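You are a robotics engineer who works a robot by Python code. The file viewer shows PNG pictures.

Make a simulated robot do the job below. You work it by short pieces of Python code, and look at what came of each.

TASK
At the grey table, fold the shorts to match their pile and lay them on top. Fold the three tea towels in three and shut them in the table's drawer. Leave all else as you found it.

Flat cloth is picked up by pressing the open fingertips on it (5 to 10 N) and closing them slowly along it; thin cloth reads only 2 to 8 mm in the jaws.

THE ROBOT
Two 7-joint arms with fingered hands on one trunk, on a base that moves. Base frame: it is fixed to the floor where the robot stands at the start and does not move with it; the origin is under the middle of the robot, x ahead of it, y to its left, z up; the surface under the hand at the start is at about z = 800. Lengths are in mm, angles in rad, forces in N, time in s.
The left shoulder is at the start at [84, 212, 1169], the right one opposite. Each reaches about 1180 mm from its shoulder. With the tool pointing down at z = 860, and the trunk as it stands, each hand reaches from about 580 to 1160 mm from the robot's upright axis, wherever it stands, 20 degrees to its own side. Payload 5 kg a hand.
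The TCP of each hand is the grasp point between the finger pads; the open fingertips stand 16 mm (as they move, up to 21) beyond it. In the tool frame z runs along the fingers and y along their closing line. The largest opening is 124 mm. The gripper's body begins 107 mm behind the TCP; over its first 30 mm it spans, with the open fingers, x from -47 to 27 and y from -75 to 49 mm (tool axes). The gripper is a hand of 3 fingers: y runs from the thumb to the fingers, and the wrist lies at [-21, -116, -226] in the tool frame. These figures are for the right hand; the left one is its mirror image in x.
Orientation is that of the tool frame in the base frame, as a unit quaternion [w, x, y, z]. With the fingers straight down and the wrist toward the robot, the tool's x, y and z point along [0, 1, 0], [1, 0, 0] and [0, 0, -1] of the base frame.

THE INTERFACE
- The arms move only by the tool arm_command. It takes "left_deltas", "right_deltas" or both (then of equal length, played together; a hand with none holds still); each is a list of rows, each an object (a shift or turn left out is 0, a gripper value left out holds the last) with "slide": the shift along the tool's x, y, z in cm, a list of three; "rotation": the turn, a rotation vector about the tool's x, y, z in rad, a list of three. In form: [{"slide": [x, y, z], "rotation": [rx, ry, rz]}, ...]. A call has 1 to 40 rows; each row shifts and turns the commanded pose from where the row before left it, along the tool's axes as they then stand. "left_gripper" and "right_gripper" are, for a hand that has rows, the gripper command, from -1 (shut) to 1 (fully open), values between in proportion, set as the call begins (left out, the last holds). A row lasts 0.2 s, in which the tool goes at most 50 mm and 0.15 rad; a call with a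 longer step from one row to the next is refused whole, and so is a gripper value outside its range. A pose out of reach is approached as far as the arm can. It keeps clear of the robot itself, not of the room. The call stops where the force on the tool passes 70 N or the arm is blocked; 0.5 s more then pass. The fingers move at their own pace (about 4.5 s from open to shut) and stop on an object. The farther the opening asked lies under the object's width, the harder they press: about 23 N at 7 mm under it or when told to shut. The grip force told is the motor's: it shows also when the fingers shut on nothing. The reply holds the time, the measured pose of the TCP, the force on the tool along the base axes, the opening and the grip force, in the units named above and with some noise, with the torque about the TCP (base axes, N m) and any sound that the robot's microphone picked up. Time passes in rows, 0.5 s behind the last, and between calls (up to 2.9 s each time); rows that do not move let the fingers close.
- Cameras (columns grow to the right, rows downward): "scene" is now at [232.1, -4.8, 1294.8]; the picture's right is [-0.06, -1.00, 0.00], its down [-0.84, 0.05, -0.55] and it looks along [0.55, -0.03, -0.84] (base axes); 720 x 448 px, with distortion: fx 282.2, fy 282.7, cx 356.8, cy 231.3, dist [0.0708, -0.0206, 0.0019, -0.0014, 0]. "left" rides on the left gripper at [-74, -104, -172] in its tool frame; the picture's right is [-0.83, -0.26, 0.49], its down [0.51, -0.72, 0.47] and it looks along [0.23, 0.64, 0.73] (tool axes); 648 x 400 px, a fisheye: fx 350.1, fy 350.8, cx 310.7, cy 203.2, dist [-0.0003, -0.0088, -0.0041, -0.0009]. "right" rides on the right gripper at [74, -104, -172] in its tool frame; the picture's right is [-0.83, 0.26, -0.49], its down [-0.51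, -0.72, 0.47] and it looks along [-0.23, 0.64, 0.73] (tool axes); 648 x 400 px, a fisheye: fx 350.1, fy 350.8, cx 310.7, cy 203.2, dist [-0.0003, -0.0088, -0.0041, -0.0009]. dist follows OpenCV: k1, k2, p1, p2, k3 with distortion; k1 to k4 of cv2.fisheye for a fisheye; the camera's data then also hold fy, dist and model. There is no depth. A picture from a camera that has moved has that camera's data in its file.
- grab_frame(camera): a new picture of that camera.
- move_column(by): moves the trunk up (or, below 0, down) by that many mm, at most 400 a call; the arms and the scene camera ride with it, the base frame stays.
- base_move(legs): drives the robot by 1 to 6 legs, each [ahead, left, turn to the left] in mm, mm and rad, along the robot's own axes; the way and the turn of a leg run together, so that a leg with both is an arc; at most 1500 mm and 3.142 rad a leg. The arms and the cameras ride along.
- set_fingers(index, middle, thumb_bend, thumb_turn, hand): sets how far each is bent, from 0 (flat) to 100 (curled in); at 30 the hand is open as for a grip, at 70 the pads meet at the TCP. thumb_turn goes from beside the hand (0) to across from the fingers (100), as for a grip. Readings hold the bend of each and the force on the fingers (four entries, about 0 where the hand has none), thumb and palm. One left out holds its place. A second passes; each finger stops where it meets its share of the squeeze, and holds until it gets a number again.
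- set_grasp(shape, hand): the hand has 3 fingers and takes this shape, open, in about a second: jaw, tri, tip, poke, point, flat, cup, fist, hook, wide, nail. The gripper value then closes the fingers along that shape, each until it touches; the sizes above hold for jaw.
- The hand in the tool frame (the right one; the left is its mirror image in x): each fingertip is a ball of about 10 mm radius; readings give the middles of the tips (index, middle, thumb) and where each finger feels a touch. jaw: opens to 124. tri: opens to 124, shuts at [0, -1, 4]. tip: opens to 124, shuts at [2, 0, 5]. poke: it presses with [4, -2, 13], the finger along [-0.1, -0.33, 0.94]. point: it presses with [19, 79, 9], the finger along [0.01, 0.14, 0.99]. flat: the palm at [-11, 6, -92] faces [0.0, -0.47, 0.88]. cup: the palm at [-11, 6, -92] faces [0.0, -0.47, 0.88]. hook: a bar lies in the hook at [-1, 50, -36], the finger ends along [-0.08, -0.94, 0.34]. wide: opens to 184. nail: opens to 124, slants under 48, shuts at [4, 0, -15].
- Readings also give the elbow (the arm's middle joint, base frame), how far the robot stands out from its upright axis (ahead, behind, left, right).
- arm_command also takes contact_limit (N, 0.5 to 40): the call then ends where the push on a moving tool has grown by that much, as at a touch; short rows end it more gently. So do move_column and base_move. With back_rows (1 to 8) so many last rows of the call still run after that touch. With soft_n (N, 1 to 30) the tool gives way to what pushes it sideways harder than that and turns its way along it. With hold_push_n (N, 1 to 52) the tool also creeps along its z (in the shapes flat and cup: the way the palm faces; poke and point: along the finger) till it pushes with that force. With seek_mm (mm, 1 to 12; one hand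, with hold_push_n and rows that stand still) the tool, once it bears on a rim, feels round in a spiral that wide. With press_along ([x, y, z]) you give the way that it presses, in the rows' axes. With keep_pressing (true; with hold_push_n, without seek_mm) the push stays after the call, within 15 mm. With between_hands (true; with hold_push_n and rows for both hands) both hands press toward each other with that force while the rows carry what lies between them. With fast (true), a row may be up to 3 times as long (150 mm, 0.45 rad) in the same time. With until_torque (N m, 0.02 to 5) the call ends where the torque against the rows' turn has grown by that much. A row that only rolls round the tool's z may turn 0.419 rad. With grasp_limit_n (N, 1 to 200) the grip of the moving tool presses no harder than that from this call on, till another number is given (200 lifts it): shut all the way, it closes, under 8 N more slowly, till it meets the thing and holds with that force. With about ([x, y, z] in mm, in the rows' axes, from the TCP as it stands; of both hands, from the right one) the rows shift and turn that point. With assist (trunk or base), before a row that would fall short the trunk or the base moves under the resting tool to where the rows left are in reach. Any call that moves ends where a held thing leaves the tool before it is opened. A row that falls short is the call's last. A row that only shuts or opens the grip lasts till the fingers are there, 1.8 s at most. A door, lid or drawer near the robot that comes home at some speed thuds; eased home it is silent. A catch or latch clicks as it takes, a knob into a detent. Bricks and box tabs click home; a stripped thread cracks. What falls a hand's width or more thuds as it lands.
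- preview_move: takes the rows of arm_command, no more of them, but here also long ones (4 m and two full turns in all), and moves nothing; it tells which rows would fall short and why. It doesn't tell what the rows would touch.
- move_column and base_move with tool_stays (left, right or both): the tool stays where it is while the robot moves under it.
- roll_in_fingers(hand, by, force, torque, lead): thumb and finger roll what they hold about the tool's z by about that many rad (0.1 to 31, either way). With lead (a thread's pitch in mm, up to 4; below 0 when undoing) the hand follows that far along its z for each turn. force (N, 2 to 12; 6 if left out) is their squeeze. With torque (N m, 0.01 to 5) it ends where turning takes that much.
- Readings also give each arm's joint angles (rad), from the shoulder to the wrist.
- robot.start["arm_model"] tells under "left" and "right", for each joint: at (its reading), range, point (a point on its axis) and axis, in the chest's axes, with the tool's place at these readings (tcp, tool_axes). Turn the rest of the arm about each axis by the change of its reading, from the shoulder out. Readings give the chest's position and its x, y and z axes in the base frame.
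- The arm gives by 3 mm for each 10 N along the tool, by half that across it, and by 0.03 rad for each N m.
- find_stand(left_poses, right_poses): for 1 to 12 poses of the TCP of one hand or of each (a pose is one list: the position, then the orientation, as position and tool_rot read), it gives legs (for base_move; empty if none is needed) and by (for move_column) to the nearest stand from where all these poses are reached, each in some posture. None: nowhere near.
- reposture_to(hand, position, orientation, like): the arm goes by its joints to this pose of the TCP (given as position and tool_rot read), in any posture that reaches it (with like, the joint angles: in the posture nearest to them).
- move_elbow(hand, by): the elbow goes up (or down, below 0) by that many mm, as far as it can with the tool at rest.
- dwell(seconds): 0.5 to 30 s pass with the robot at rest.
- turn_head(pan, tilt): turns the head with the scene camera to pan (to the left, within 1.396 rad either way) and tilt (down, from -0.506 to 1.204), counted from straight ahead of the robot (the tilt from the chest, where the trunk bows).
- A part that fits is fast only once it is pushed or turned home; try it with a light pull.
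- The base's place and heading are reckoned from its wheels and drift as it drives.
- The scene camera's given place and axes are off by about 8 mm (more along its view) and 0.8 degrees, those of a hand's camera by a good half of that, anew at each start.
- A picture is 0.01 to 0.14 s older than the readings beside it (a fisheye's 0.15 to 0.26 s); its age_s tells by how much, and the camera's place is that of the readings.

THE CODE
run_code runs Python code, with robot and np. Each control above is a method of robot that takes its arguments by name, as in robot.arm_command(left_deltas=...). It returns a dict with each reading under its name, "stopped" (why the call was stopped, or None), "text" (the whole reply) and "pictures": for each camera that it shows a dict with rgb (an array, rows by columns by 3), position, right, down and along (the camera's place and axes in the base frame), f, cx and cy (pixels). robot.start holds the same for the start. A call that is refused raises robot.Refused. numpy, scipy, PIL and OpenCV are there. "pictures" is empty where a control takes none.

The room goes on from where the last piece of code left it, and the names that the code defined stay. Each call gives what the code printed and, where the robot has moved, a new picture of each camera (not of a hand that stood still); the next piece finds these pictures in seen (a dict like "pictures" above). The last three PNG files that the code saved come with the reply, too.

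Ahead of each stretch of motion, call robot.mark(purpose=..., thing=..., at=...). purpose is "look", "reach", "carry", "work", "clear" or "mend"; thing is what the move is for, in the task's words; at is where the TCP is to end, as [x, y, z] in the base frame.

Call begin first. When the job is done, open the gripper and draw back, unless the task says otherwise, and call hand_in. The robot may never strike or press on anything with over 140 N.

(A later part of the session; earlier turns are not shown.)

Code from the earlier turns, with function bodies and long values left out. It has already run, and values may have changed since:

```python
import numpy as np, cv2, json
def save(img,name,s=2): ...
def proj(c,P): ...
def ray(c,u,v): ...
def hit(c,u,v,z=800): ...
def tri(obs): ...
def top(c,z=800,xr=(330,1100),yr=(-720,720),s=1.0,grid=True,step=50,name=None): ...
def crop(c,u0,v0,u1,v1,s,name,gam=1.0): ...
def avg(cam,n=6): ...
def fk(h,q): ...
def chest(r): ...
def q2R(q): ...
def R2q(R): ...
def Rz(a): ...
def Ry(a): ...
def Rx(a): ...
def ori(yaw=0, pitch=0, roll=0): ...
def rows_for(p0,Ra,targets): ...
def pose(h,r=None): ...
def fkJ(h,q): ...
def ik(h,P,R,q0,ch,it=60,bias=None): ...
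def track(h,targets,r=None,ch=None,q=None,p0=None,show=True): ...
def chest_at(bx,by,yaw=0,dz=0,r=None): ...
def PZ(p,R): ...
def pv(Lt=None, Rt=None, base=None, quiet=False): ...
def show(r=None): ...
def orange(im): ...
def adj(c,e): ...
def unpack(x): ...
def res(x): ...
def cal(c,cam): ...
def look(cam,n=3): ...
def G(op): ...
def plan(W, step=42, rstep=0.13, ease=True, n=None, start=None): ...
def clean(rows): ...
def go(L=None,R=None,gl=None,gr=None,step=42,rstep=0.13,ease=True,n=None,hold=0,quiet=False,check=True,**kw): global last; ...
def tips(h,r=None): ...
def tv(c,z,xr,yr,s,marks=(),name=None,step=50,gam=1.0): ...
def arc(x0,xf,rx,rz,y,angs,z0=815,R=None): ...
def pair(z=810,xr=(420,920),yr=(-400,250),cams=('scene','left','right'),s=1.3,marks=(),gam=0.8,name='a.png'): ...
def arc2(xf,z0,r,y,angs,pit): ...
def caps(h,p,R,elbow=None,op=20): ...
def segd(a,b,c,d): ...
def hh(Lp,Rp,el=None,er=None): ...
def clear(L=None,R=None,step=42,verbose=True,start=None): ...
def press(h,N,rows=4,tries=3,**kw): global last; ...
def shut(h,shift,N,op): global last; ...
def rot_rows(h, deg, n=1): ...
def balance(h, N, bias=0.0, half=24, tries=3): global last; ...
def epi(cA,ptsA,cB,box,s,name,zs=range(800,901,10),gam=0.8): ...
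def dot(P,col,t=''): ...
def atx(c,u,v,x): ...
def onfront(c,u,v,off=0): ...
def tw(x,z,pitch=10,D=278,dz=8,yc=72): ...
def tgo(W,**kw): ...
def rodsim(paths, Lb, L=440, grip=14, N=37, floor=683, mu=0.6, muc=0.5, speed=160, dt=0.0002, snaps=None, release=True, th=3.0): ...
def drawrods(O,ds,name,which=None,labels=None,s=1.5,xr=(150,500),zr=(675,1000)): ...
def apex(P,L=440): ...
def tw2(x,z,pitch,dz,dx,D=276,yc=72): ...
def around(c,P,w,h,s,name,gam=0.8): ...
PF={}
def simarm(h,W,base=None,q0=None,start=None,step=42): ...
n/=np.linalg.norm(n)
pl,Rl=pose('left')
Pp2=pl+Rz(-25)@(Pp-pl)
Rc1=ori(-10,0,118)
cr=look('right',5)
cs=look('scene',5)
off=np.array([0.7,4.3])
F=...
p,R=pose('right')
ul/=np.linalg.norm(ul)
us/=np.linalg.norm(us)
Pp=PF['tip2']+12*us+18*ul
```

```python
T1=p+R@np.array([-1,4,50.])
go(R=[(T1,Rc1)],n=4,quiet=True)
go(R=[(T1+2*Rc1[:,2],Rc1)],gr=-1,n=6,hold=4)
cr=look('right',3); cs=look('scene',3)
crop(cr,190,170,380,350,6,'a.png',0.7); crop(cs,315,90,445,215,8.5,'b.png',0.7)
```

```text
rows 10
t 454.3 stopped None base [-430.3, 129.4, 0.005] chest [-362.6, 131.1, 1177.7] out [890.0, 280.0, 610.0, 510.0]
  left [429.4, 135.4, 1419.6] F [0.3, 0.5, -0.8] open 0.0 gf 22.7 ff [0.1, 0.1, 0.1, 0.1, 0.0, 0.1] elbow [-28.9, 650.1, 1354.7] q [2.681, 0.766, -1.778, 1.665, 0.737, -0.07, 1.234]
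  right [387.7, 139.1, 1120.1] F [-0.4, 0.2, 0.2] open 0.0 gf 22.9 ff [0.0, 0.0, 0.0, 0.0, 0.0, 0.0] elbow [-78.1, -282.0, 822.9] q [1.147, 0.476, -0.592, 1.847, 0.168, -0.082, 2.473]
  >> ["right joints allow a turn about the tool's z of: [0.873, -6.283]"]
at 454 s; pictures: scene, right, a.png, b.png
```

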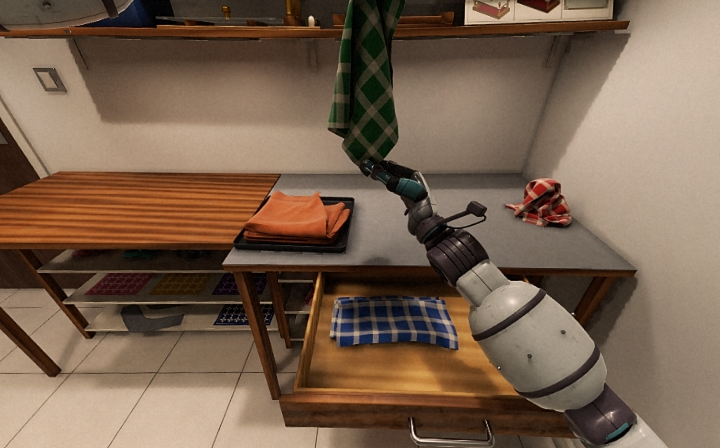

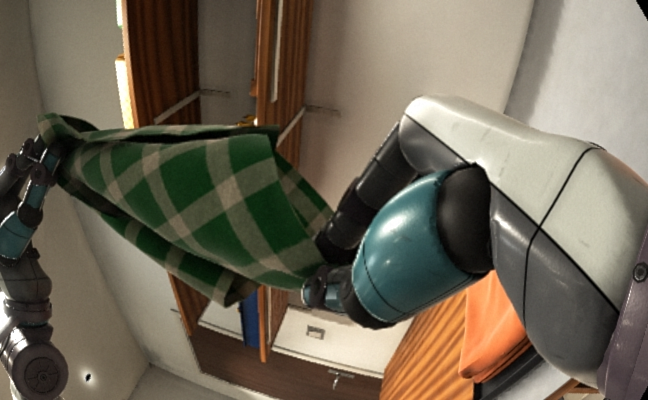

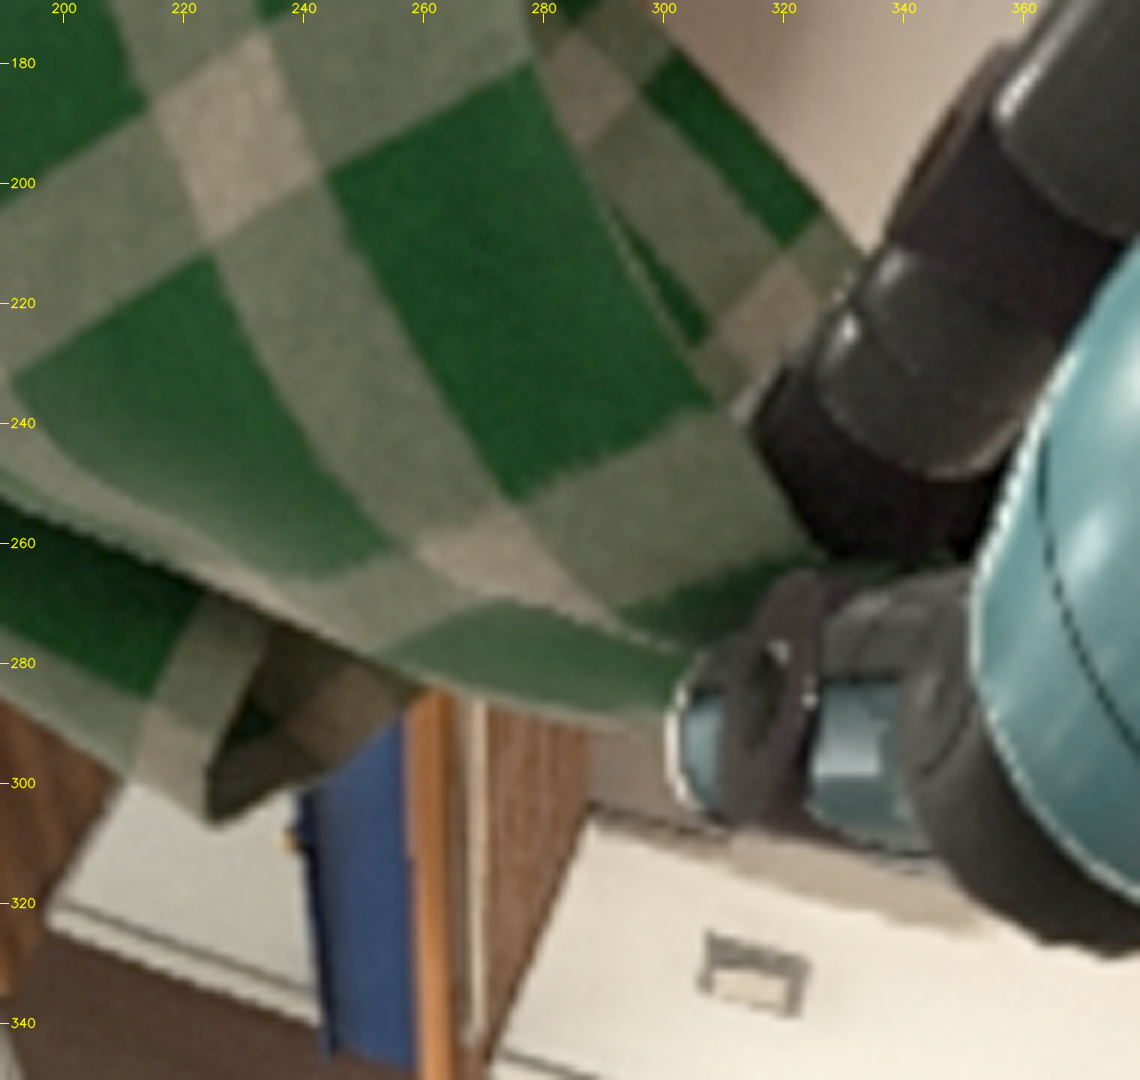

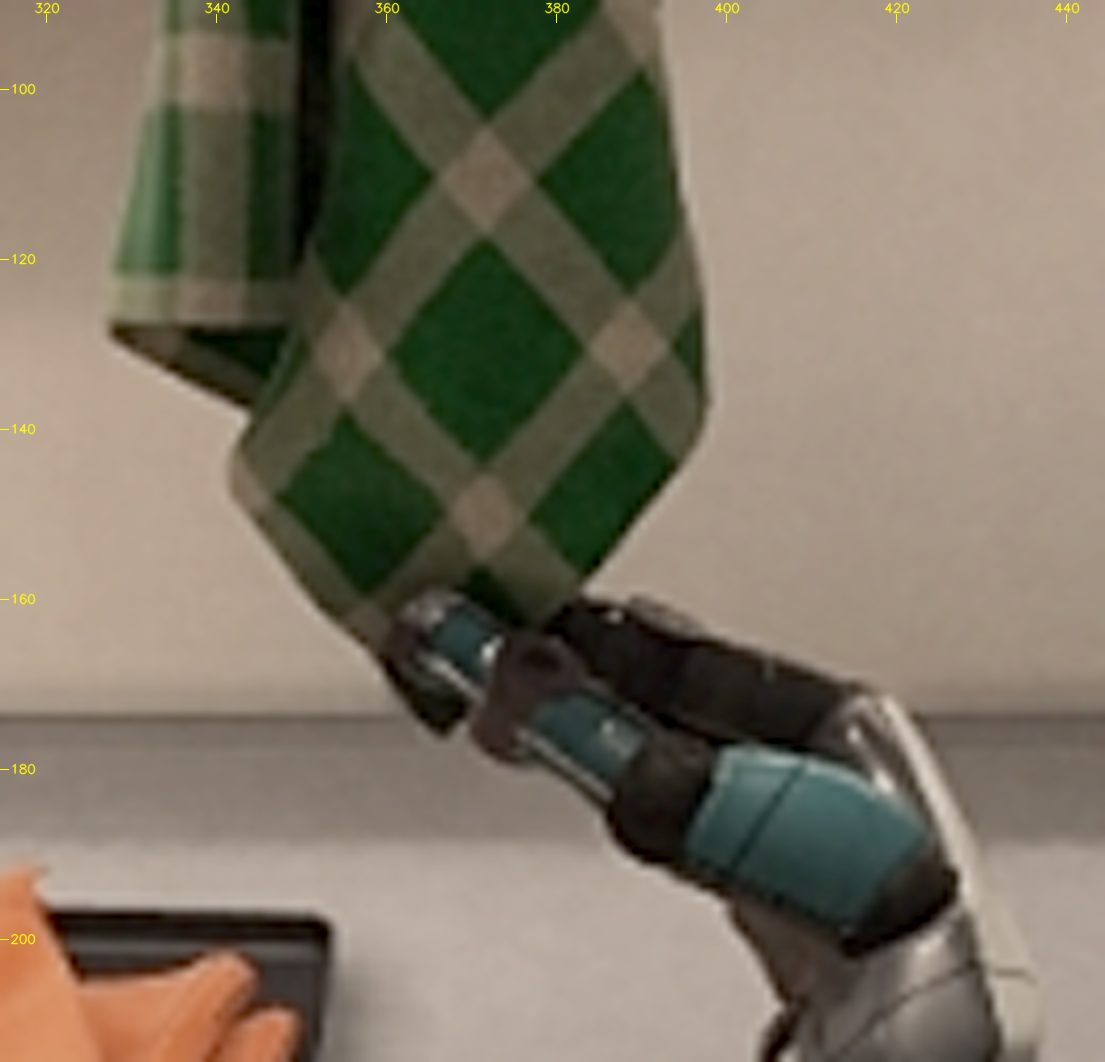

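```python
Rw=[(np.array([382,85,1195.]),ori(-22,22,72)),(np.array([368,35,1285.]),ori(-5,35,5)),(np.array([355,40,1328.]),ori(25,18,-48))]
Lw=[(np.array([425,262,1372.]),ori(-36,54,-10)),(np.array([412,285,1255.]),ori(-16,42,-32)),(np.array([390,225,1140.]),ori(8,25,-58))]
clear(Lw,Rw)
rows,T=plan({'left':Lw,'right':Rw})
print([round(np.linalg.norm(a[0]-b[0])) for a,b in zip(T['left'],T['right'])])
print([ (b[1].T@(a[0]-b[0])/np.linalg.norm(a[0]-b[0])).round(1).tolist() for a,b in list(zip(T['left'],T['right']))[::3]])
pv(Lw+[(np.array([300,190,1050.]),ori(40,0,-85))],Rw+[(np.array([350,55,1328.]),ori(45,0,-90))])
simarm('right',Rw+[(np.array([350,55,1328.]),ori(45,0,-90))]); simarm('left',Lw+[(np.array([300,190,1050.]),ori(40,0,-85))]);
```

```text
hand-hand min (139, 'cam/cam') at row 24 of 24 end (139, 'cam/cam')
[297, 288, 279, 272, 267, 263, 259, 255, 249, 245, 243, 242, 244, 247, 250, 254, 257, 258, 259, 259, 260, 262, 264, 266]
[[0.9, 0.1, 0.5], [0.9, 0.2, 0.5], [0.9, 0.2, 0.5], [0.9, 0.1, 0.4], [0.9, 0.1, 0.4], [1.0, 0.0, 0.3], [1.0, 0.1, 0.2], [1.0, 0.1, 0.1]]
None every row is in reach
right [ 382.   85. 1195.] q [ 1.72  0.88 -1.    2.08  0.32 -0.7   2.11] err 0.0 elbow [ -37. -431. 1055.] ymin -431
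right [ 368.   35. 1285.] q [ 2.36  0.77 -1.31  2.03  0.71 -1.46  1.3 ] err 0.3 elbow [  12. -386. 1262.] ymin -436
right [ 355.   40. 1328.] q [ 2.62  0.57 -1.53  1.89  0.81 -1.66  0.6 ] err 0.1 elbow [  27. -308. 1367.] ymin -382
right [ 350.   55. 1328.] q [ 2.73  0.54 -1.82  2.07  0.49 -1.56  0.16] err 0.3 elbow [  13. -297. 1403.] ymin -307
left [ 425.  262. 1372.] q [ 2.94  0.89 -2.18  1.69  0.65  0.12  1.5 ] err 0.3 elbow [-108.  696. 1388.] ymin 658
left [ 412.  285. 1255.] q [ 2.87  0.96 -2.25  1.8   0.75  0.05  1.6 ] err 0.2 elbow [-115.  720. 1351.] ymin 700
left [ 390.  225. 1140.] q [ 2.1   1.04 -1.5   1.98  0.51 -0.37  1.97] err 0.1 elbow [ -75.  739. 1162.] ymin 726
left [ 300.  190. 1050.] q [ 1.41  0.89 -1.08  2.33 -0.18 -1.09  2.8 ] err 0.0 elbow [-91. 695. 966.] ymin 695
at 454 s; pictures: scene
```

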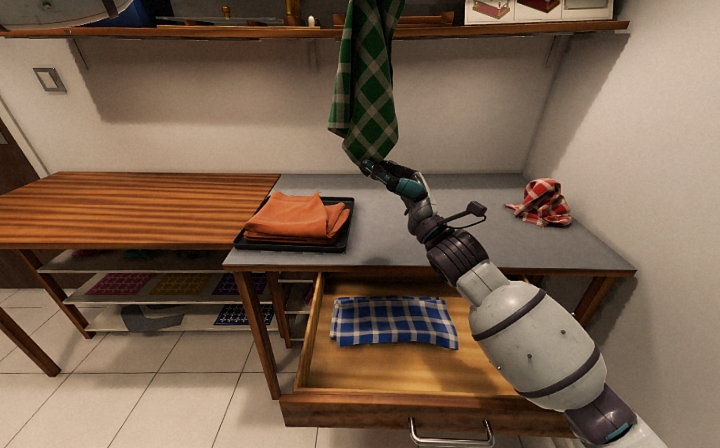

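```python
Lw=[(np.array([425,262,1372.]),ori(-25,54,-10)),(np.array([412,285,1255.]),ori(-4,42,-32)),(np.array([388,225,1140.]),ori(16,25,-58))]
robot.mark(purpose='work',thing='green tea towel',at=[355,40,1328])
go(L=Lw,R=Rw)
```

```text
rows 24
t 459.8 stopped None base [-430.3, 129.4, 0.005] chest [-363.0, 131.1, 1178.8] out [860.0, 280.0, 690.0, 510.0]
  left [387.8, 224.1, 1140.6] F [0.3, 0.6, -0.1] open 0.0 gf 23.4 ff [0.0, 0.0, 0.1, 0.1, 0.0, 0.1] elbow [-71.2, 734.9, 1148.1] q [2.035, 1.028, -1.424, 2.056, 0.356, -0.586, 2.101]
  right [353.5, 40.4, 1328.1] F [-0.2, 0.3, -0.4] open 0.0 gf 22.3 ff [0.1, 0.0, 0.0, 0.1, 0.1, 0.0] elbow [21.2, -309.0, 1378.2] q [2.648, 0.574, -1.566, 1.899, 0.827, -1.642, 0.621]
  >> ["left joints allow a turn about the tool's z of: [6.283, -2.793]", "right joints allow a turn about the tool's z of: [1.222, -2.793]"]
at 460 s; pictures: scene, right, left
```

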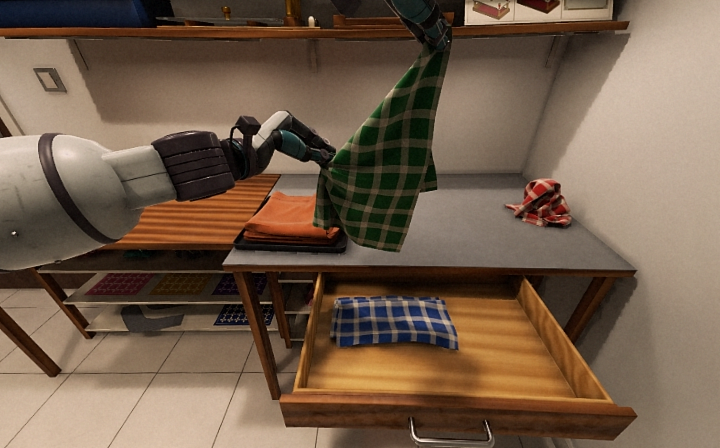

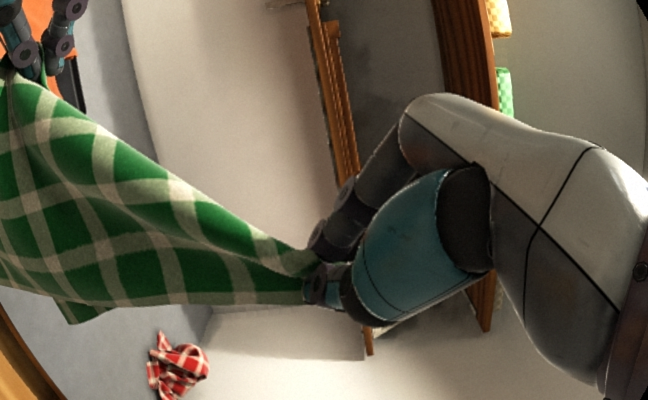

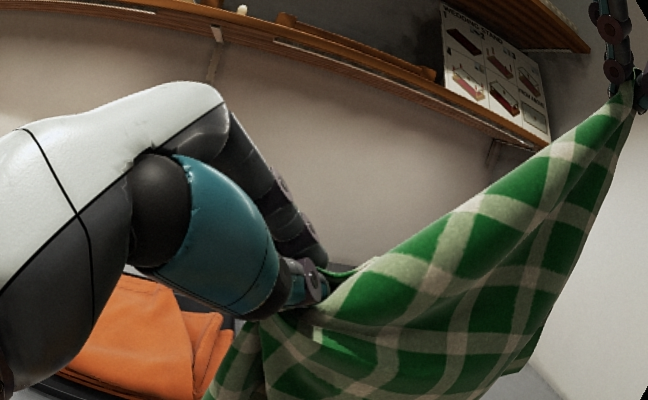

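```python
robot.mark(purpose='clear',thing='green tea towel',at=[255,185,1055])
pl,Rl=pose('left'); pr,Rr=pose('right')
go(L=[(pl-10*Rl[:,2]+[0,0,-2],Rl)],gl=G(44),n=4,quiet=True)
go(L=[(np.array([335,258,1135.]),ori(24,16,-68)),(np.array([255,185,1055.]),ori(40,0,-86))],R=[(np.array([353,46,1328.]),ori(35,9,-69)),(np.array([350,55,1328.]),ori(45,0,-90))],rstep=0.09,step=30)
```

```text
rows 12
t 465.8 stopped None base [-430.3, 129.4, 0.005] chest [-362.7, 130.9, 1178.7] out [800.0, 280.0, 650.0, 510.0]
  left [254.7, 185.0, 1056.1] F [0.9, 1.0, -0.4] open 43.5 gf 0.1 ff [0.0, 0.1, 0.0, 0.1, 0.0, 0.0] elbow [-111.1, 691.9, 938.1] q [1.297, 0.874, -0.995, 2.429, -0.223, -1.152, 2.759]
  right [351.1, 54.8, 1328.6] F [0.0, 0.2, 0.2] open 0.0 gf 23.5 ff [0.1, 0.1, 0.0, 0.0, 0.0, 0.0] elbow [24.9, -301.0, 1379.2] q [2.662, 0.553, -1.74, 2.065, 0.457, -1.592, 0.101]
  >> ["left joints allow a turn about the tool's z of: [3.84, -1.571]", "right joints allow a turn about the tool's z of: [2.443, -2.443]"]
at 466 s; pictures: scene, right, left
```

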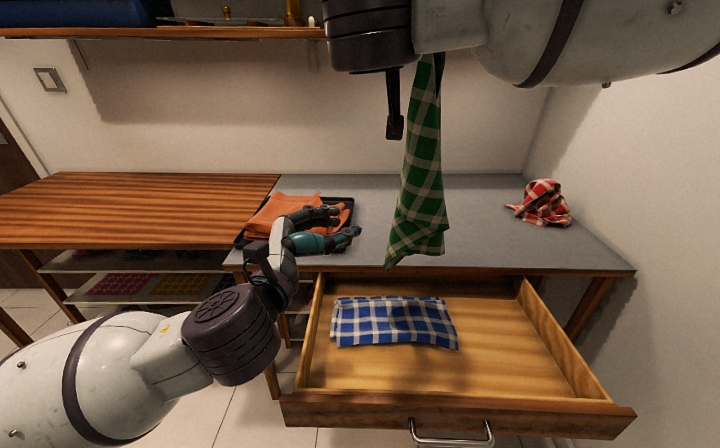

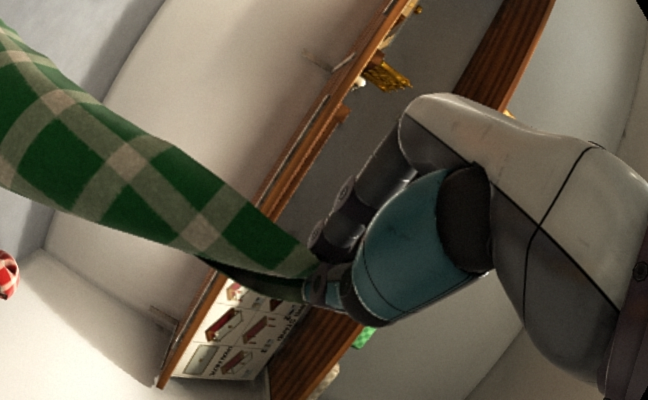

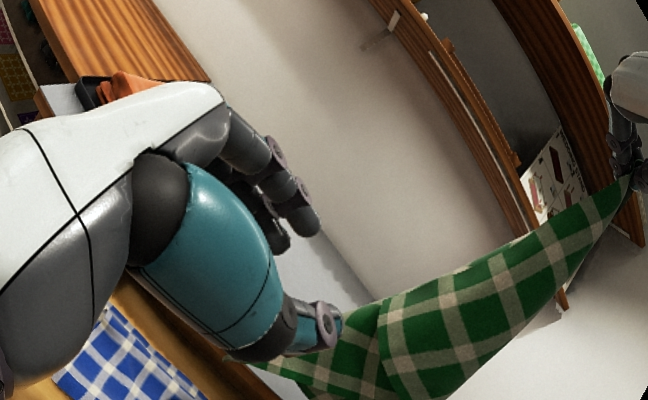

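```python
cl=look('left',5); cr=look('right',5); cs=look('scene',5)
crop(cl,230,150,648,400,3.3,'a.png',0.75); crop(cs,360,40,480,280,4.6,'b.png',0.65); crop(cr,0,0,360,340,3.2,'c.png',0.7)
```

```text
at 471 s; pictures: a.png, b.png, c.png
```

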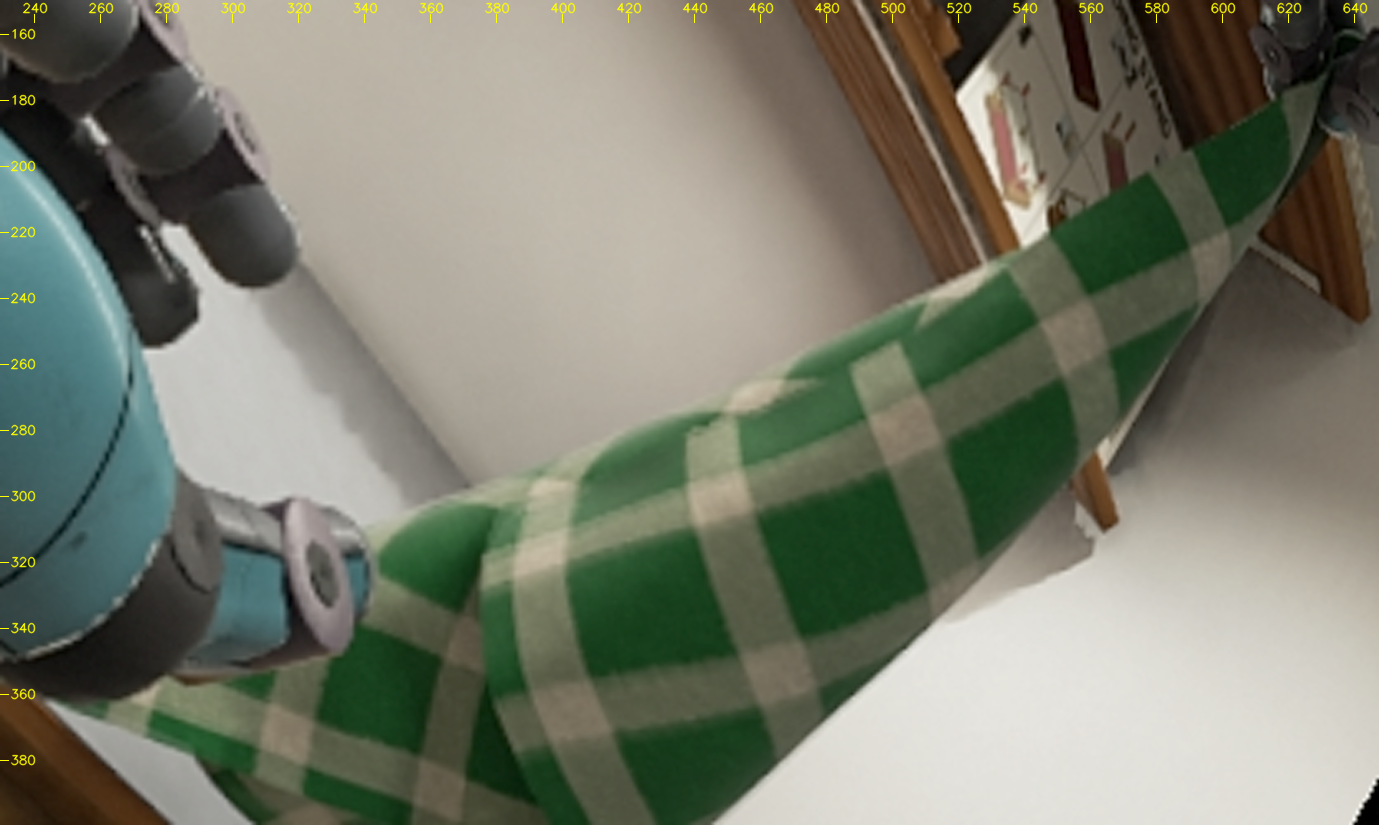

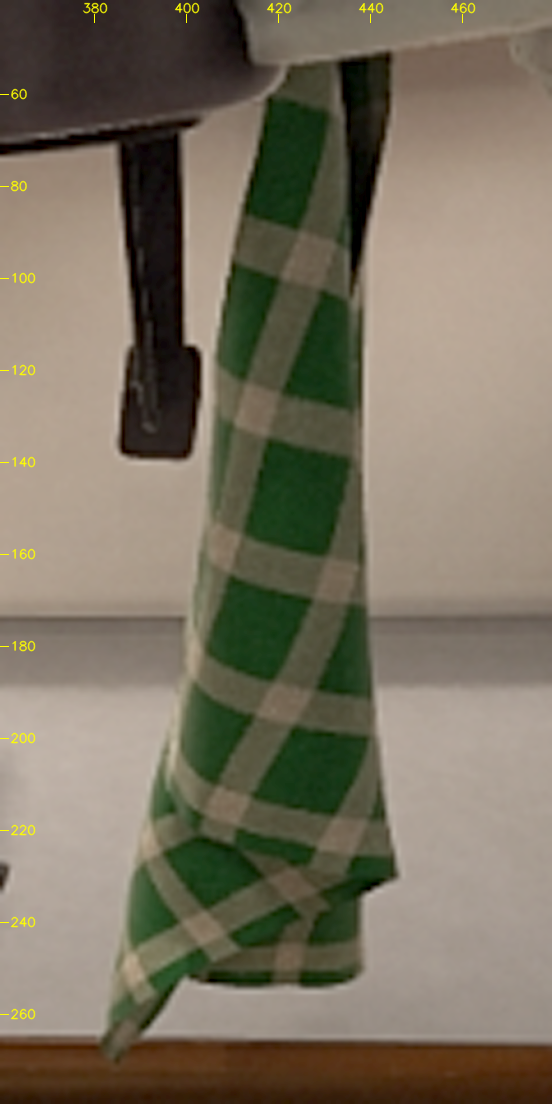

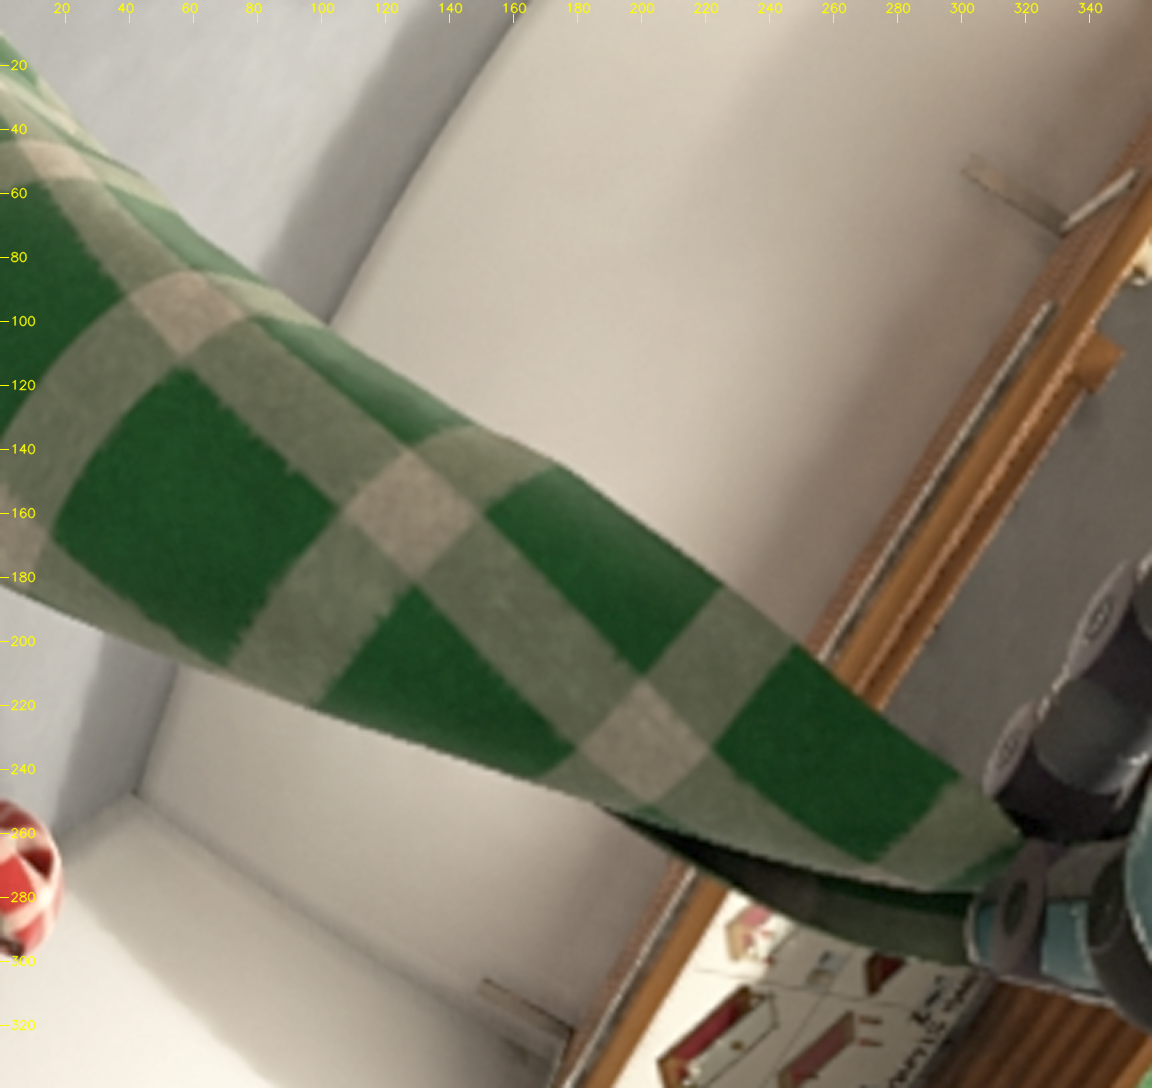

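```python
crop(cl,330,255,470,400,7.5,'a.png',0.7); crop(cs,376,170,452,272,11,'b.png',0.6)
for t in tips('left'): print(np.round(t),proj(cs,t),proj(cl,t))
crop(cs,300,190,400,270,11,'c.png',0.6)
```

```text
[ 283.  201. 1064.] [335.44 214.52] [315.13 230.9 ]
[ 282.  203. 1041.] [334.69 224.97] [284.72 245.82]
[ 232.  160. 1056.] [355.07 233.03] [333.32 327.4 ]
at 471 s; pictures: a.png, b.png, c.png
```

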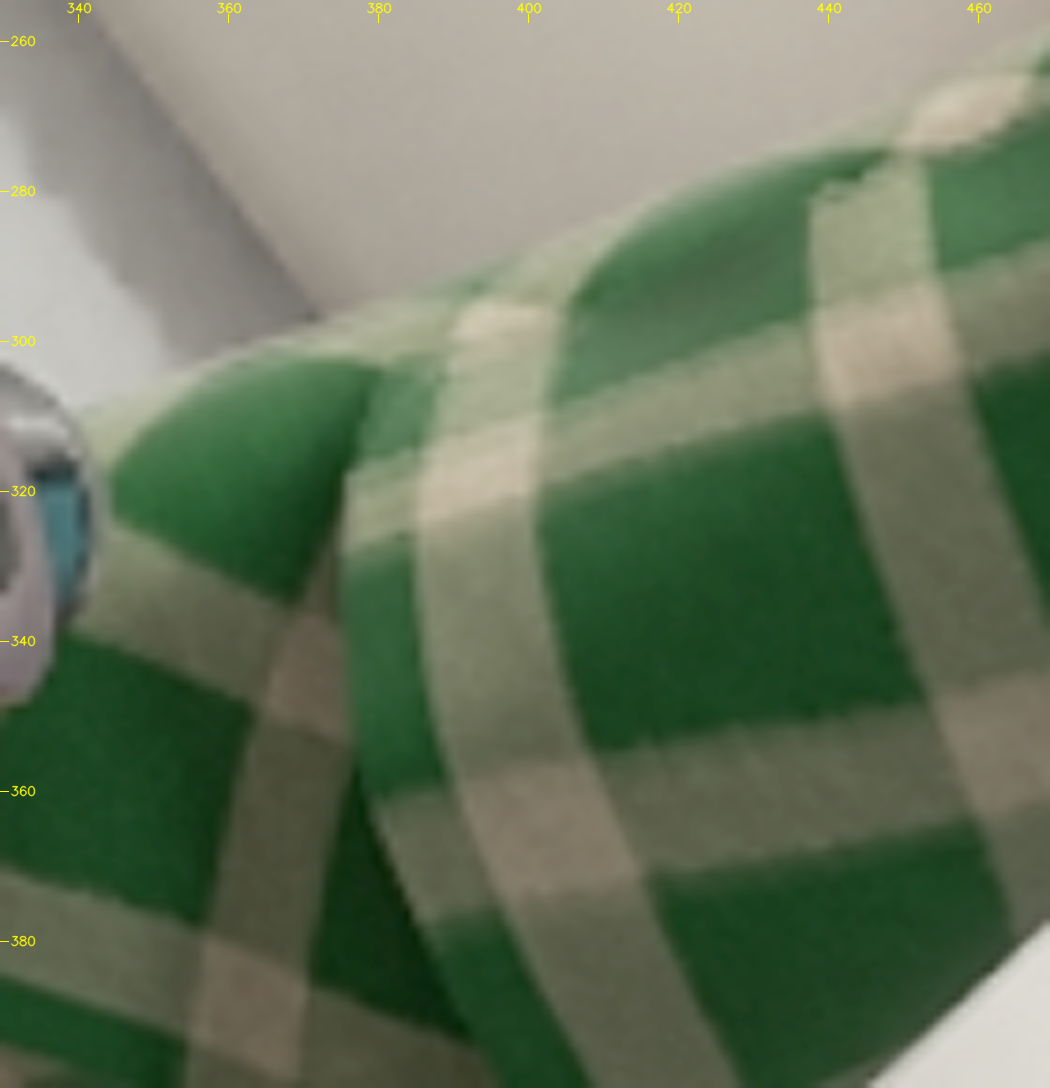

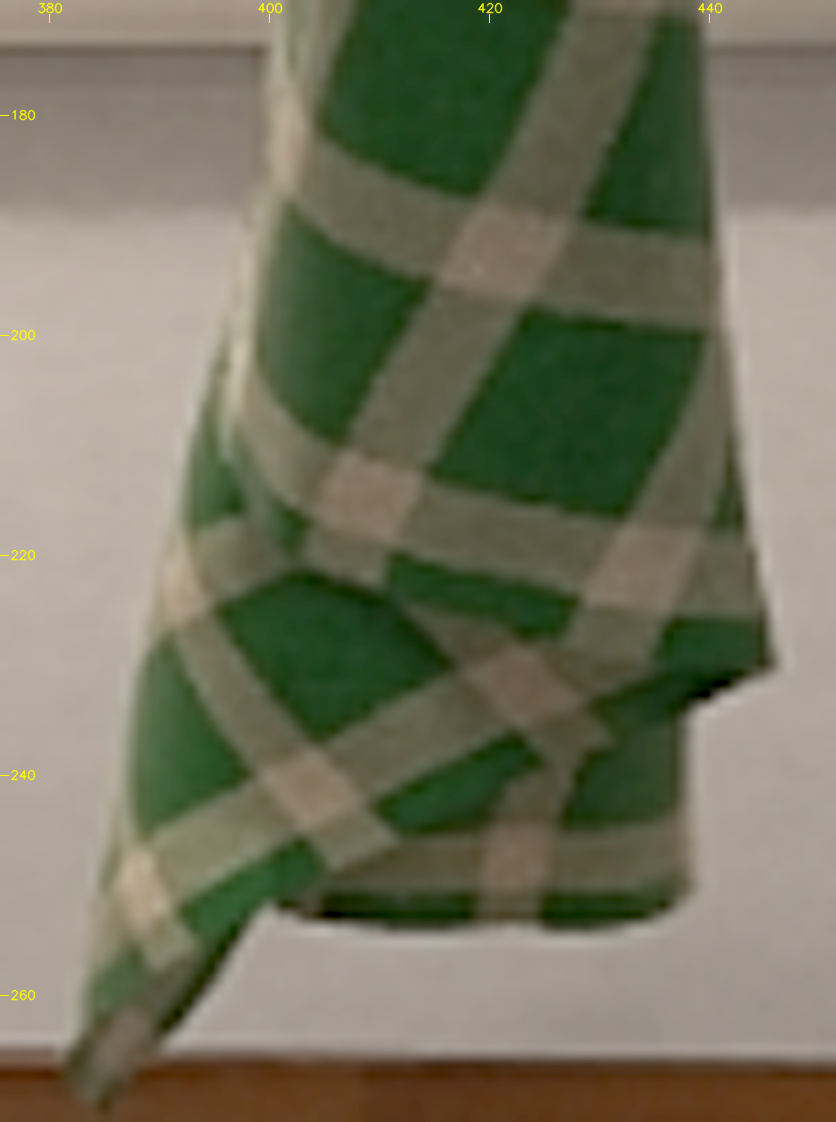

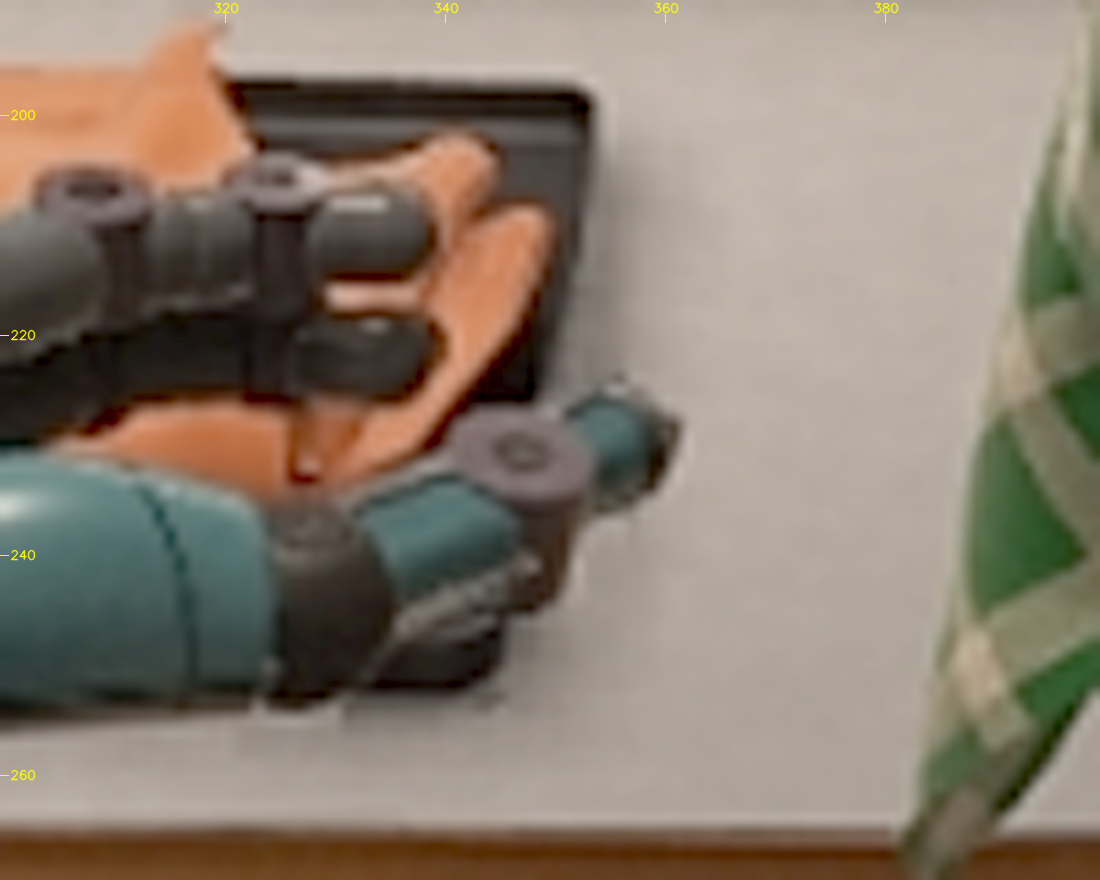

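```python
off=np.array([0.7,4.0])
F={'K1':((393.5,316),(397.3,205)),'K2':((402,365),(409,214.5)),'K1u':((447.5,301),(401.7,182)),'K2u':((467,354),(421.5,192)),'K1uu':((503,279),(408,158.5)),'K1uuu':((556,252),(415,128)),
'I1':((371,344),(392,223)),'I2':((362,388),(404,241)),'I3':((316,370),(388.3,250))}
for k,(a,b) in F.items():
    PF[k],e=tri([(cl,*a),(cs,*(np.array(b)+off))]); print(k,PF[k].round(),e)
print(tri([(cl,556,252),(cr,125,160)]),tri([(cl,503,279),(cr,58,97)]),tri([(cl,597,227),(cr,200,231)]))
for z in (1050,1045,1040): print('corner',hit(cl,383,299,z).round(), 'edge up',hit(cl,445,278,z+50).round())
for uv,z in (((434,221),1050),((446,230),1040),((423,232),1000),((422,248),910),((384,269),800)): print(uv,hit(cs,*(np.array(uv)+off),z).round())
```

```text
K1 [ 341.   79. 1052.] [4.3, 4.3]
K2 [ 302.   57. 1048.] [0.2, 0.2]
K1u [ 331.   74. 1104.] [1.1, 1.1]
K2u [ 296.   40. 1100.] [0.6, 0.6]
K1uu [ 324.   68. 1155.] [2.1, 2.1]
K1uuu [ 323.   61. 1208.] [1.5, 1.5]
I1 [ 299.   90. 1034.] [4.8, 4.8]
I2 [ 278.   66. 1010.] [7.5, 7.5]
I3 [288.  95. 980.] [8.9, 8.9]
(array([ 316.68,   65.09, 1206.09]), [1.5, 1.5]) (array([ 316.62,   72.98, 1154.86]), [1.3, 1.3]) (array([ 325.74,   52.18, 1255.65]), [2.1, 2.1])
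corner [ 365.   90. 1050.] edge up [ 498.   -2. 1100.]
corner [ 382.   81. 1045.] edge up [ 558.  -37. 1095.]
corner [ 399.   71. 1040.] edge up [ 619.  -73. 1090.]
(434, 221) [ 276.   13. 1050.]
(446, 230) [ 261.   -7. 1040.]
(423, 232) [ 313.   23. 1000.]
(422, 248) [377.   5. 910.]
(384, 269) [421.  92. 800.]
at 471 s; pictures: none, as the robot has not moved
```

```python
for a in ((371,344),(362,388),(316,370),(458,270),(398,297)):
    for b in ((392,223),(404,241),(388.3,250),(423,232)):
        P,e=tri([(cl,*a),(cs,*(np.array(b)+off))])
        if e[0]<5: print(a,b,P.round(),e)
print(cl['position'],cs['position'],cr['position'])
for a in ((371,344),(383,299),(398,297),(345,330),(458,270),(445,278)):
    d=ray(cl,*a); print(a,[tuple((cl['position']+d*t).round()) for t in (270,290,310,330,350)])
```

```text
(371, 344) (392, 223) [ 299.   90. 1034.] [4.8, 4.8]
(362, 388) (423, 232) [342.  16. 981.] [0.3, 0.3]
(316, 370) (404, 241) [355.  54. 946.] [0.2, 0.2]
[  73.87  246.9  1134.92] [-183.55  130.65 1330.37] [ 153.68  103.15 1254.35]
(371, 344) [(np.float64(284.0), np.float64(103.0), np.float64(1045.0)), (np.float64(300.0), np.float64(93.0), np.float64(1039.0)), (np.float64(316.0), np.float64(82.0), np.float64(1032.0)), (np.float64(331.0), np.float64(72.0), np.float64(1026.0)), (np.float64(347.0), np.float64(61.0), np.float64(1019.0))]
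(383, 299) [(np.float64(304.0), np.float64(123.0), np.float64(1068.0)), (np.float64(321.0), np.float64(114.0), np.float64(1063.0)), (np.float64(338.0), np.float64(104.0), np.float64(1058.0)), (np.float64(355.0), np.float64(95.0), np.float64(1053.0)), (np.float64(372.0), np.float64(86.0), np.float64(1048.0))]
(398, 297) [(np.float64(304.0), np.float64(118.0), np.float64(1078.0)), (np.float64(321.0), np.float64(108.0), np.float64(1074.0)), (np.float64(338.0), np.float64(99.0), np.float64(1070.0)), (np.float64(355.0), np.float64(89.0), np.float64(1066.0)), (np.float64(372.0), np.float64(80.0), np.float64(1061.0))]
(345, 330) [(np.float64(290.0), np.float64(122.0), np.float64(1033.0)), (np.float64(306.0), np.float64(112.0), np.float64(1026.0)), (np.float64(322.0), np.float64(103.0), np.float64(1018.0)), (np.float64(338.0), np.float64(94.0), np.float64(1011.0)), (np.float64(354.0), np.float64(84.0), np.float64(1003.0))]
(458, 270) [(np.float64(307.0), np.float64(111.0), np.float64(1127.0)), (np.float64(324.0), np.float64(100.0), np.float64(1127.0)), (np.float64(341.0), np.float64(90.0), np.float64(1126.0)), (np.float64(359.0), np.float64(80.0), np.float64(1126.0)), (np.float64(376.0), np.float64(70.0), np.float64(1125.0))]
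(445, 278) [(np.float64(306.0), np.float64(111.0), np.float64(1116.0)), (np.float64(323.0), np.float64(101.0), np.float64(1114.0)), (np.float64(341.0), np.float64(91.0), np.float64(1113.0)), (np.float64(358.0), np.float64(80.0), np.float64(1112.0)), (np.float64(375.0), np.float64(70.0), np.float64(1110.0))]
at 471 s; pictures: none, as the robot has not moved
```

```python
Rw=[(np.array([340,58,1328.]),ori(85,0,-90)),(np.array([330,60,1328.]),ori(125,0,-90))]
Lw=[(np.array([280,195,1062.]),ori(22,0,-84)),(np.array([303,185,1066.]),ori(3,0,-81))]
clear(Lw,Rw)
back=[(np.array([340,58,1328.]),ori(85,0,-90)),(np.array([350,0,1280.]),ori(30,5,-50)),(np.array([380,-66,1180.]),ori(2,10,0))]
pv(Lw+[(np.array([300,70,1066.]),ori(3,0,-81)),(np.array([340,150,1100.]),ori(3,5,-45)),(np.array([380,210,1180.]),ori(2,10,0))],Rw+back)
simarm('right',Rw+back); simarm('left',Lw+[(np.array([300,70,1066.]),ori(3,0,-81)),(np.array([340,150,1100.]),ori(3,5,-45)),(np.array([380,210,1180.]),ori(2,10,0))]);
```

```text
hand-hand min (145, 'cam/wrist') at row 1 of 13 end (239, 'fingers/fingers')
None every row is in reach
right [ 340.   58. 1328.] q [ 2.62  0.94 -1.7   2.19  0.46 -0.69 -0.09] err 0.0 elbow [ -67. -444. 1312.] ymin -444
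right [ 330.   60. 1328.] q [ 2.92  0.97 -2.19  1.91  0.55  0.46 -0.15] err 0.3 elbow [-121. -457. 1364.] ymin -470
right [ 340.   58. 1328.] q [ 2.59  0.94 -1.66  2.19  0.47 -0.7  -0.11] err 0.3 elbow [ -64. -445. 1304.] ymin -469
right [ 350.    0. 1280.] q [ 2.63  0.65 -1.59  1.92  0.95 -1.6   0.41] err 0.3 elbow [  11. -339. 1361.] ymin -441
right [ 380.  -66. 1180.] q [ 2.37  0.89 -1.42  1.85  1.15 -1.36  0.95] err 0.2 elbow [ -27. -431. 1251.] ymin -431
left [ 280.  195. 1062.] q [ 1.41  1.04 -1.02  2.29  0.05 -0.63  2.69] err 0.0 elbow [-133.  741. 1007.] ymin 702
left [ 303.  185. 1066.] q [ 1.85  1.08 -1.44  2.07  0.51 -0.14  2.38] err 0.1 elbow [-101.  750. 1103.] ymin 744
left [ 300.   70. 1066.] q [ 1.73  0.86 -1.3   2.08  0.39 -0.38  2.43] err 0.2 elbow [ -30.  682. 1046.] ymin 682
left [ 340.  150. 1100.] q [ 2.47  0.88 -1.84  2.01  1.08 -0.59  1.78] err 0.0 elbow [ -33.  691. 1269.] ymin 688
left [ 380.  210. 1180.] q [ 2.8   0.62 -1.98  1.82  1.3  -1.15  1.31] err 0.0 elbow [ -19.  594. 1412.] ymin 594
at 471 s; pictures: scene
```

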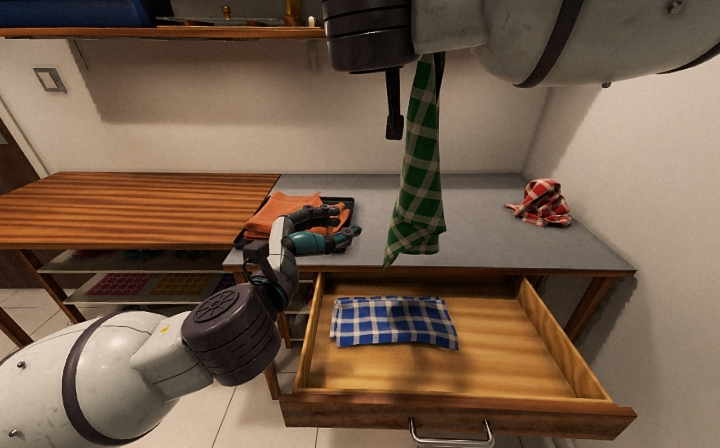

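```python
robot.mark(purpose='reach',thing='green tea towel',at=[303,185,1066])
go(L=Lw,R=Rw,gl=G(34),rstep=0.11)
cl=look('left',5); cr=look('right',5); cs=look('scene',5)
crop(cl,240,170,480,400,4.6,'a.png',0.7); crop(cs,320,130,480,290,6.5,'b.png',0.6); crop(cr,0,0,360,400,2.7,'c.png',0.7)
```

```text
rows 15
t 474.3 stopped None base [-430.4, 129.4, 0.005] chest [-362.9, 131.1, 1177.8] out [810.0, 280.0, 700.0, 680.0]
  left [302.3, 185.3, 1066.0] F [0.0, 1.6, -0.1] open 32.2 gf 0.1 ff [0.0, 0.0, 0.0, 0.1, 0.1, 0.1] elbow [-102.9, 749.1, 1091.9] q [1.803, 1.08, -1.377, 2.066, 0.672, -0.148, 2.203]
  right [328.7, 60.7, 1327.5] F [-0.4, 0.2, -0.1] open 0.0 gf 22.8 ff [0.1, 0.0, 0.0, 0.1, 0.0, 0.0] elbow [-120.0, -459.0, 1358.9] q [2.906, 0.972, -2.164, 1.911, 0.517, 0.456, -0.12]
  >> ["left joints allow a turn about the tool's z of: [6.283, -2.793]", "right joints allow a turn about the tool's z of: [2.443, -3.142]"]
at 476 s; pictures: scene, right, left, a.png, b.png, c.png
```

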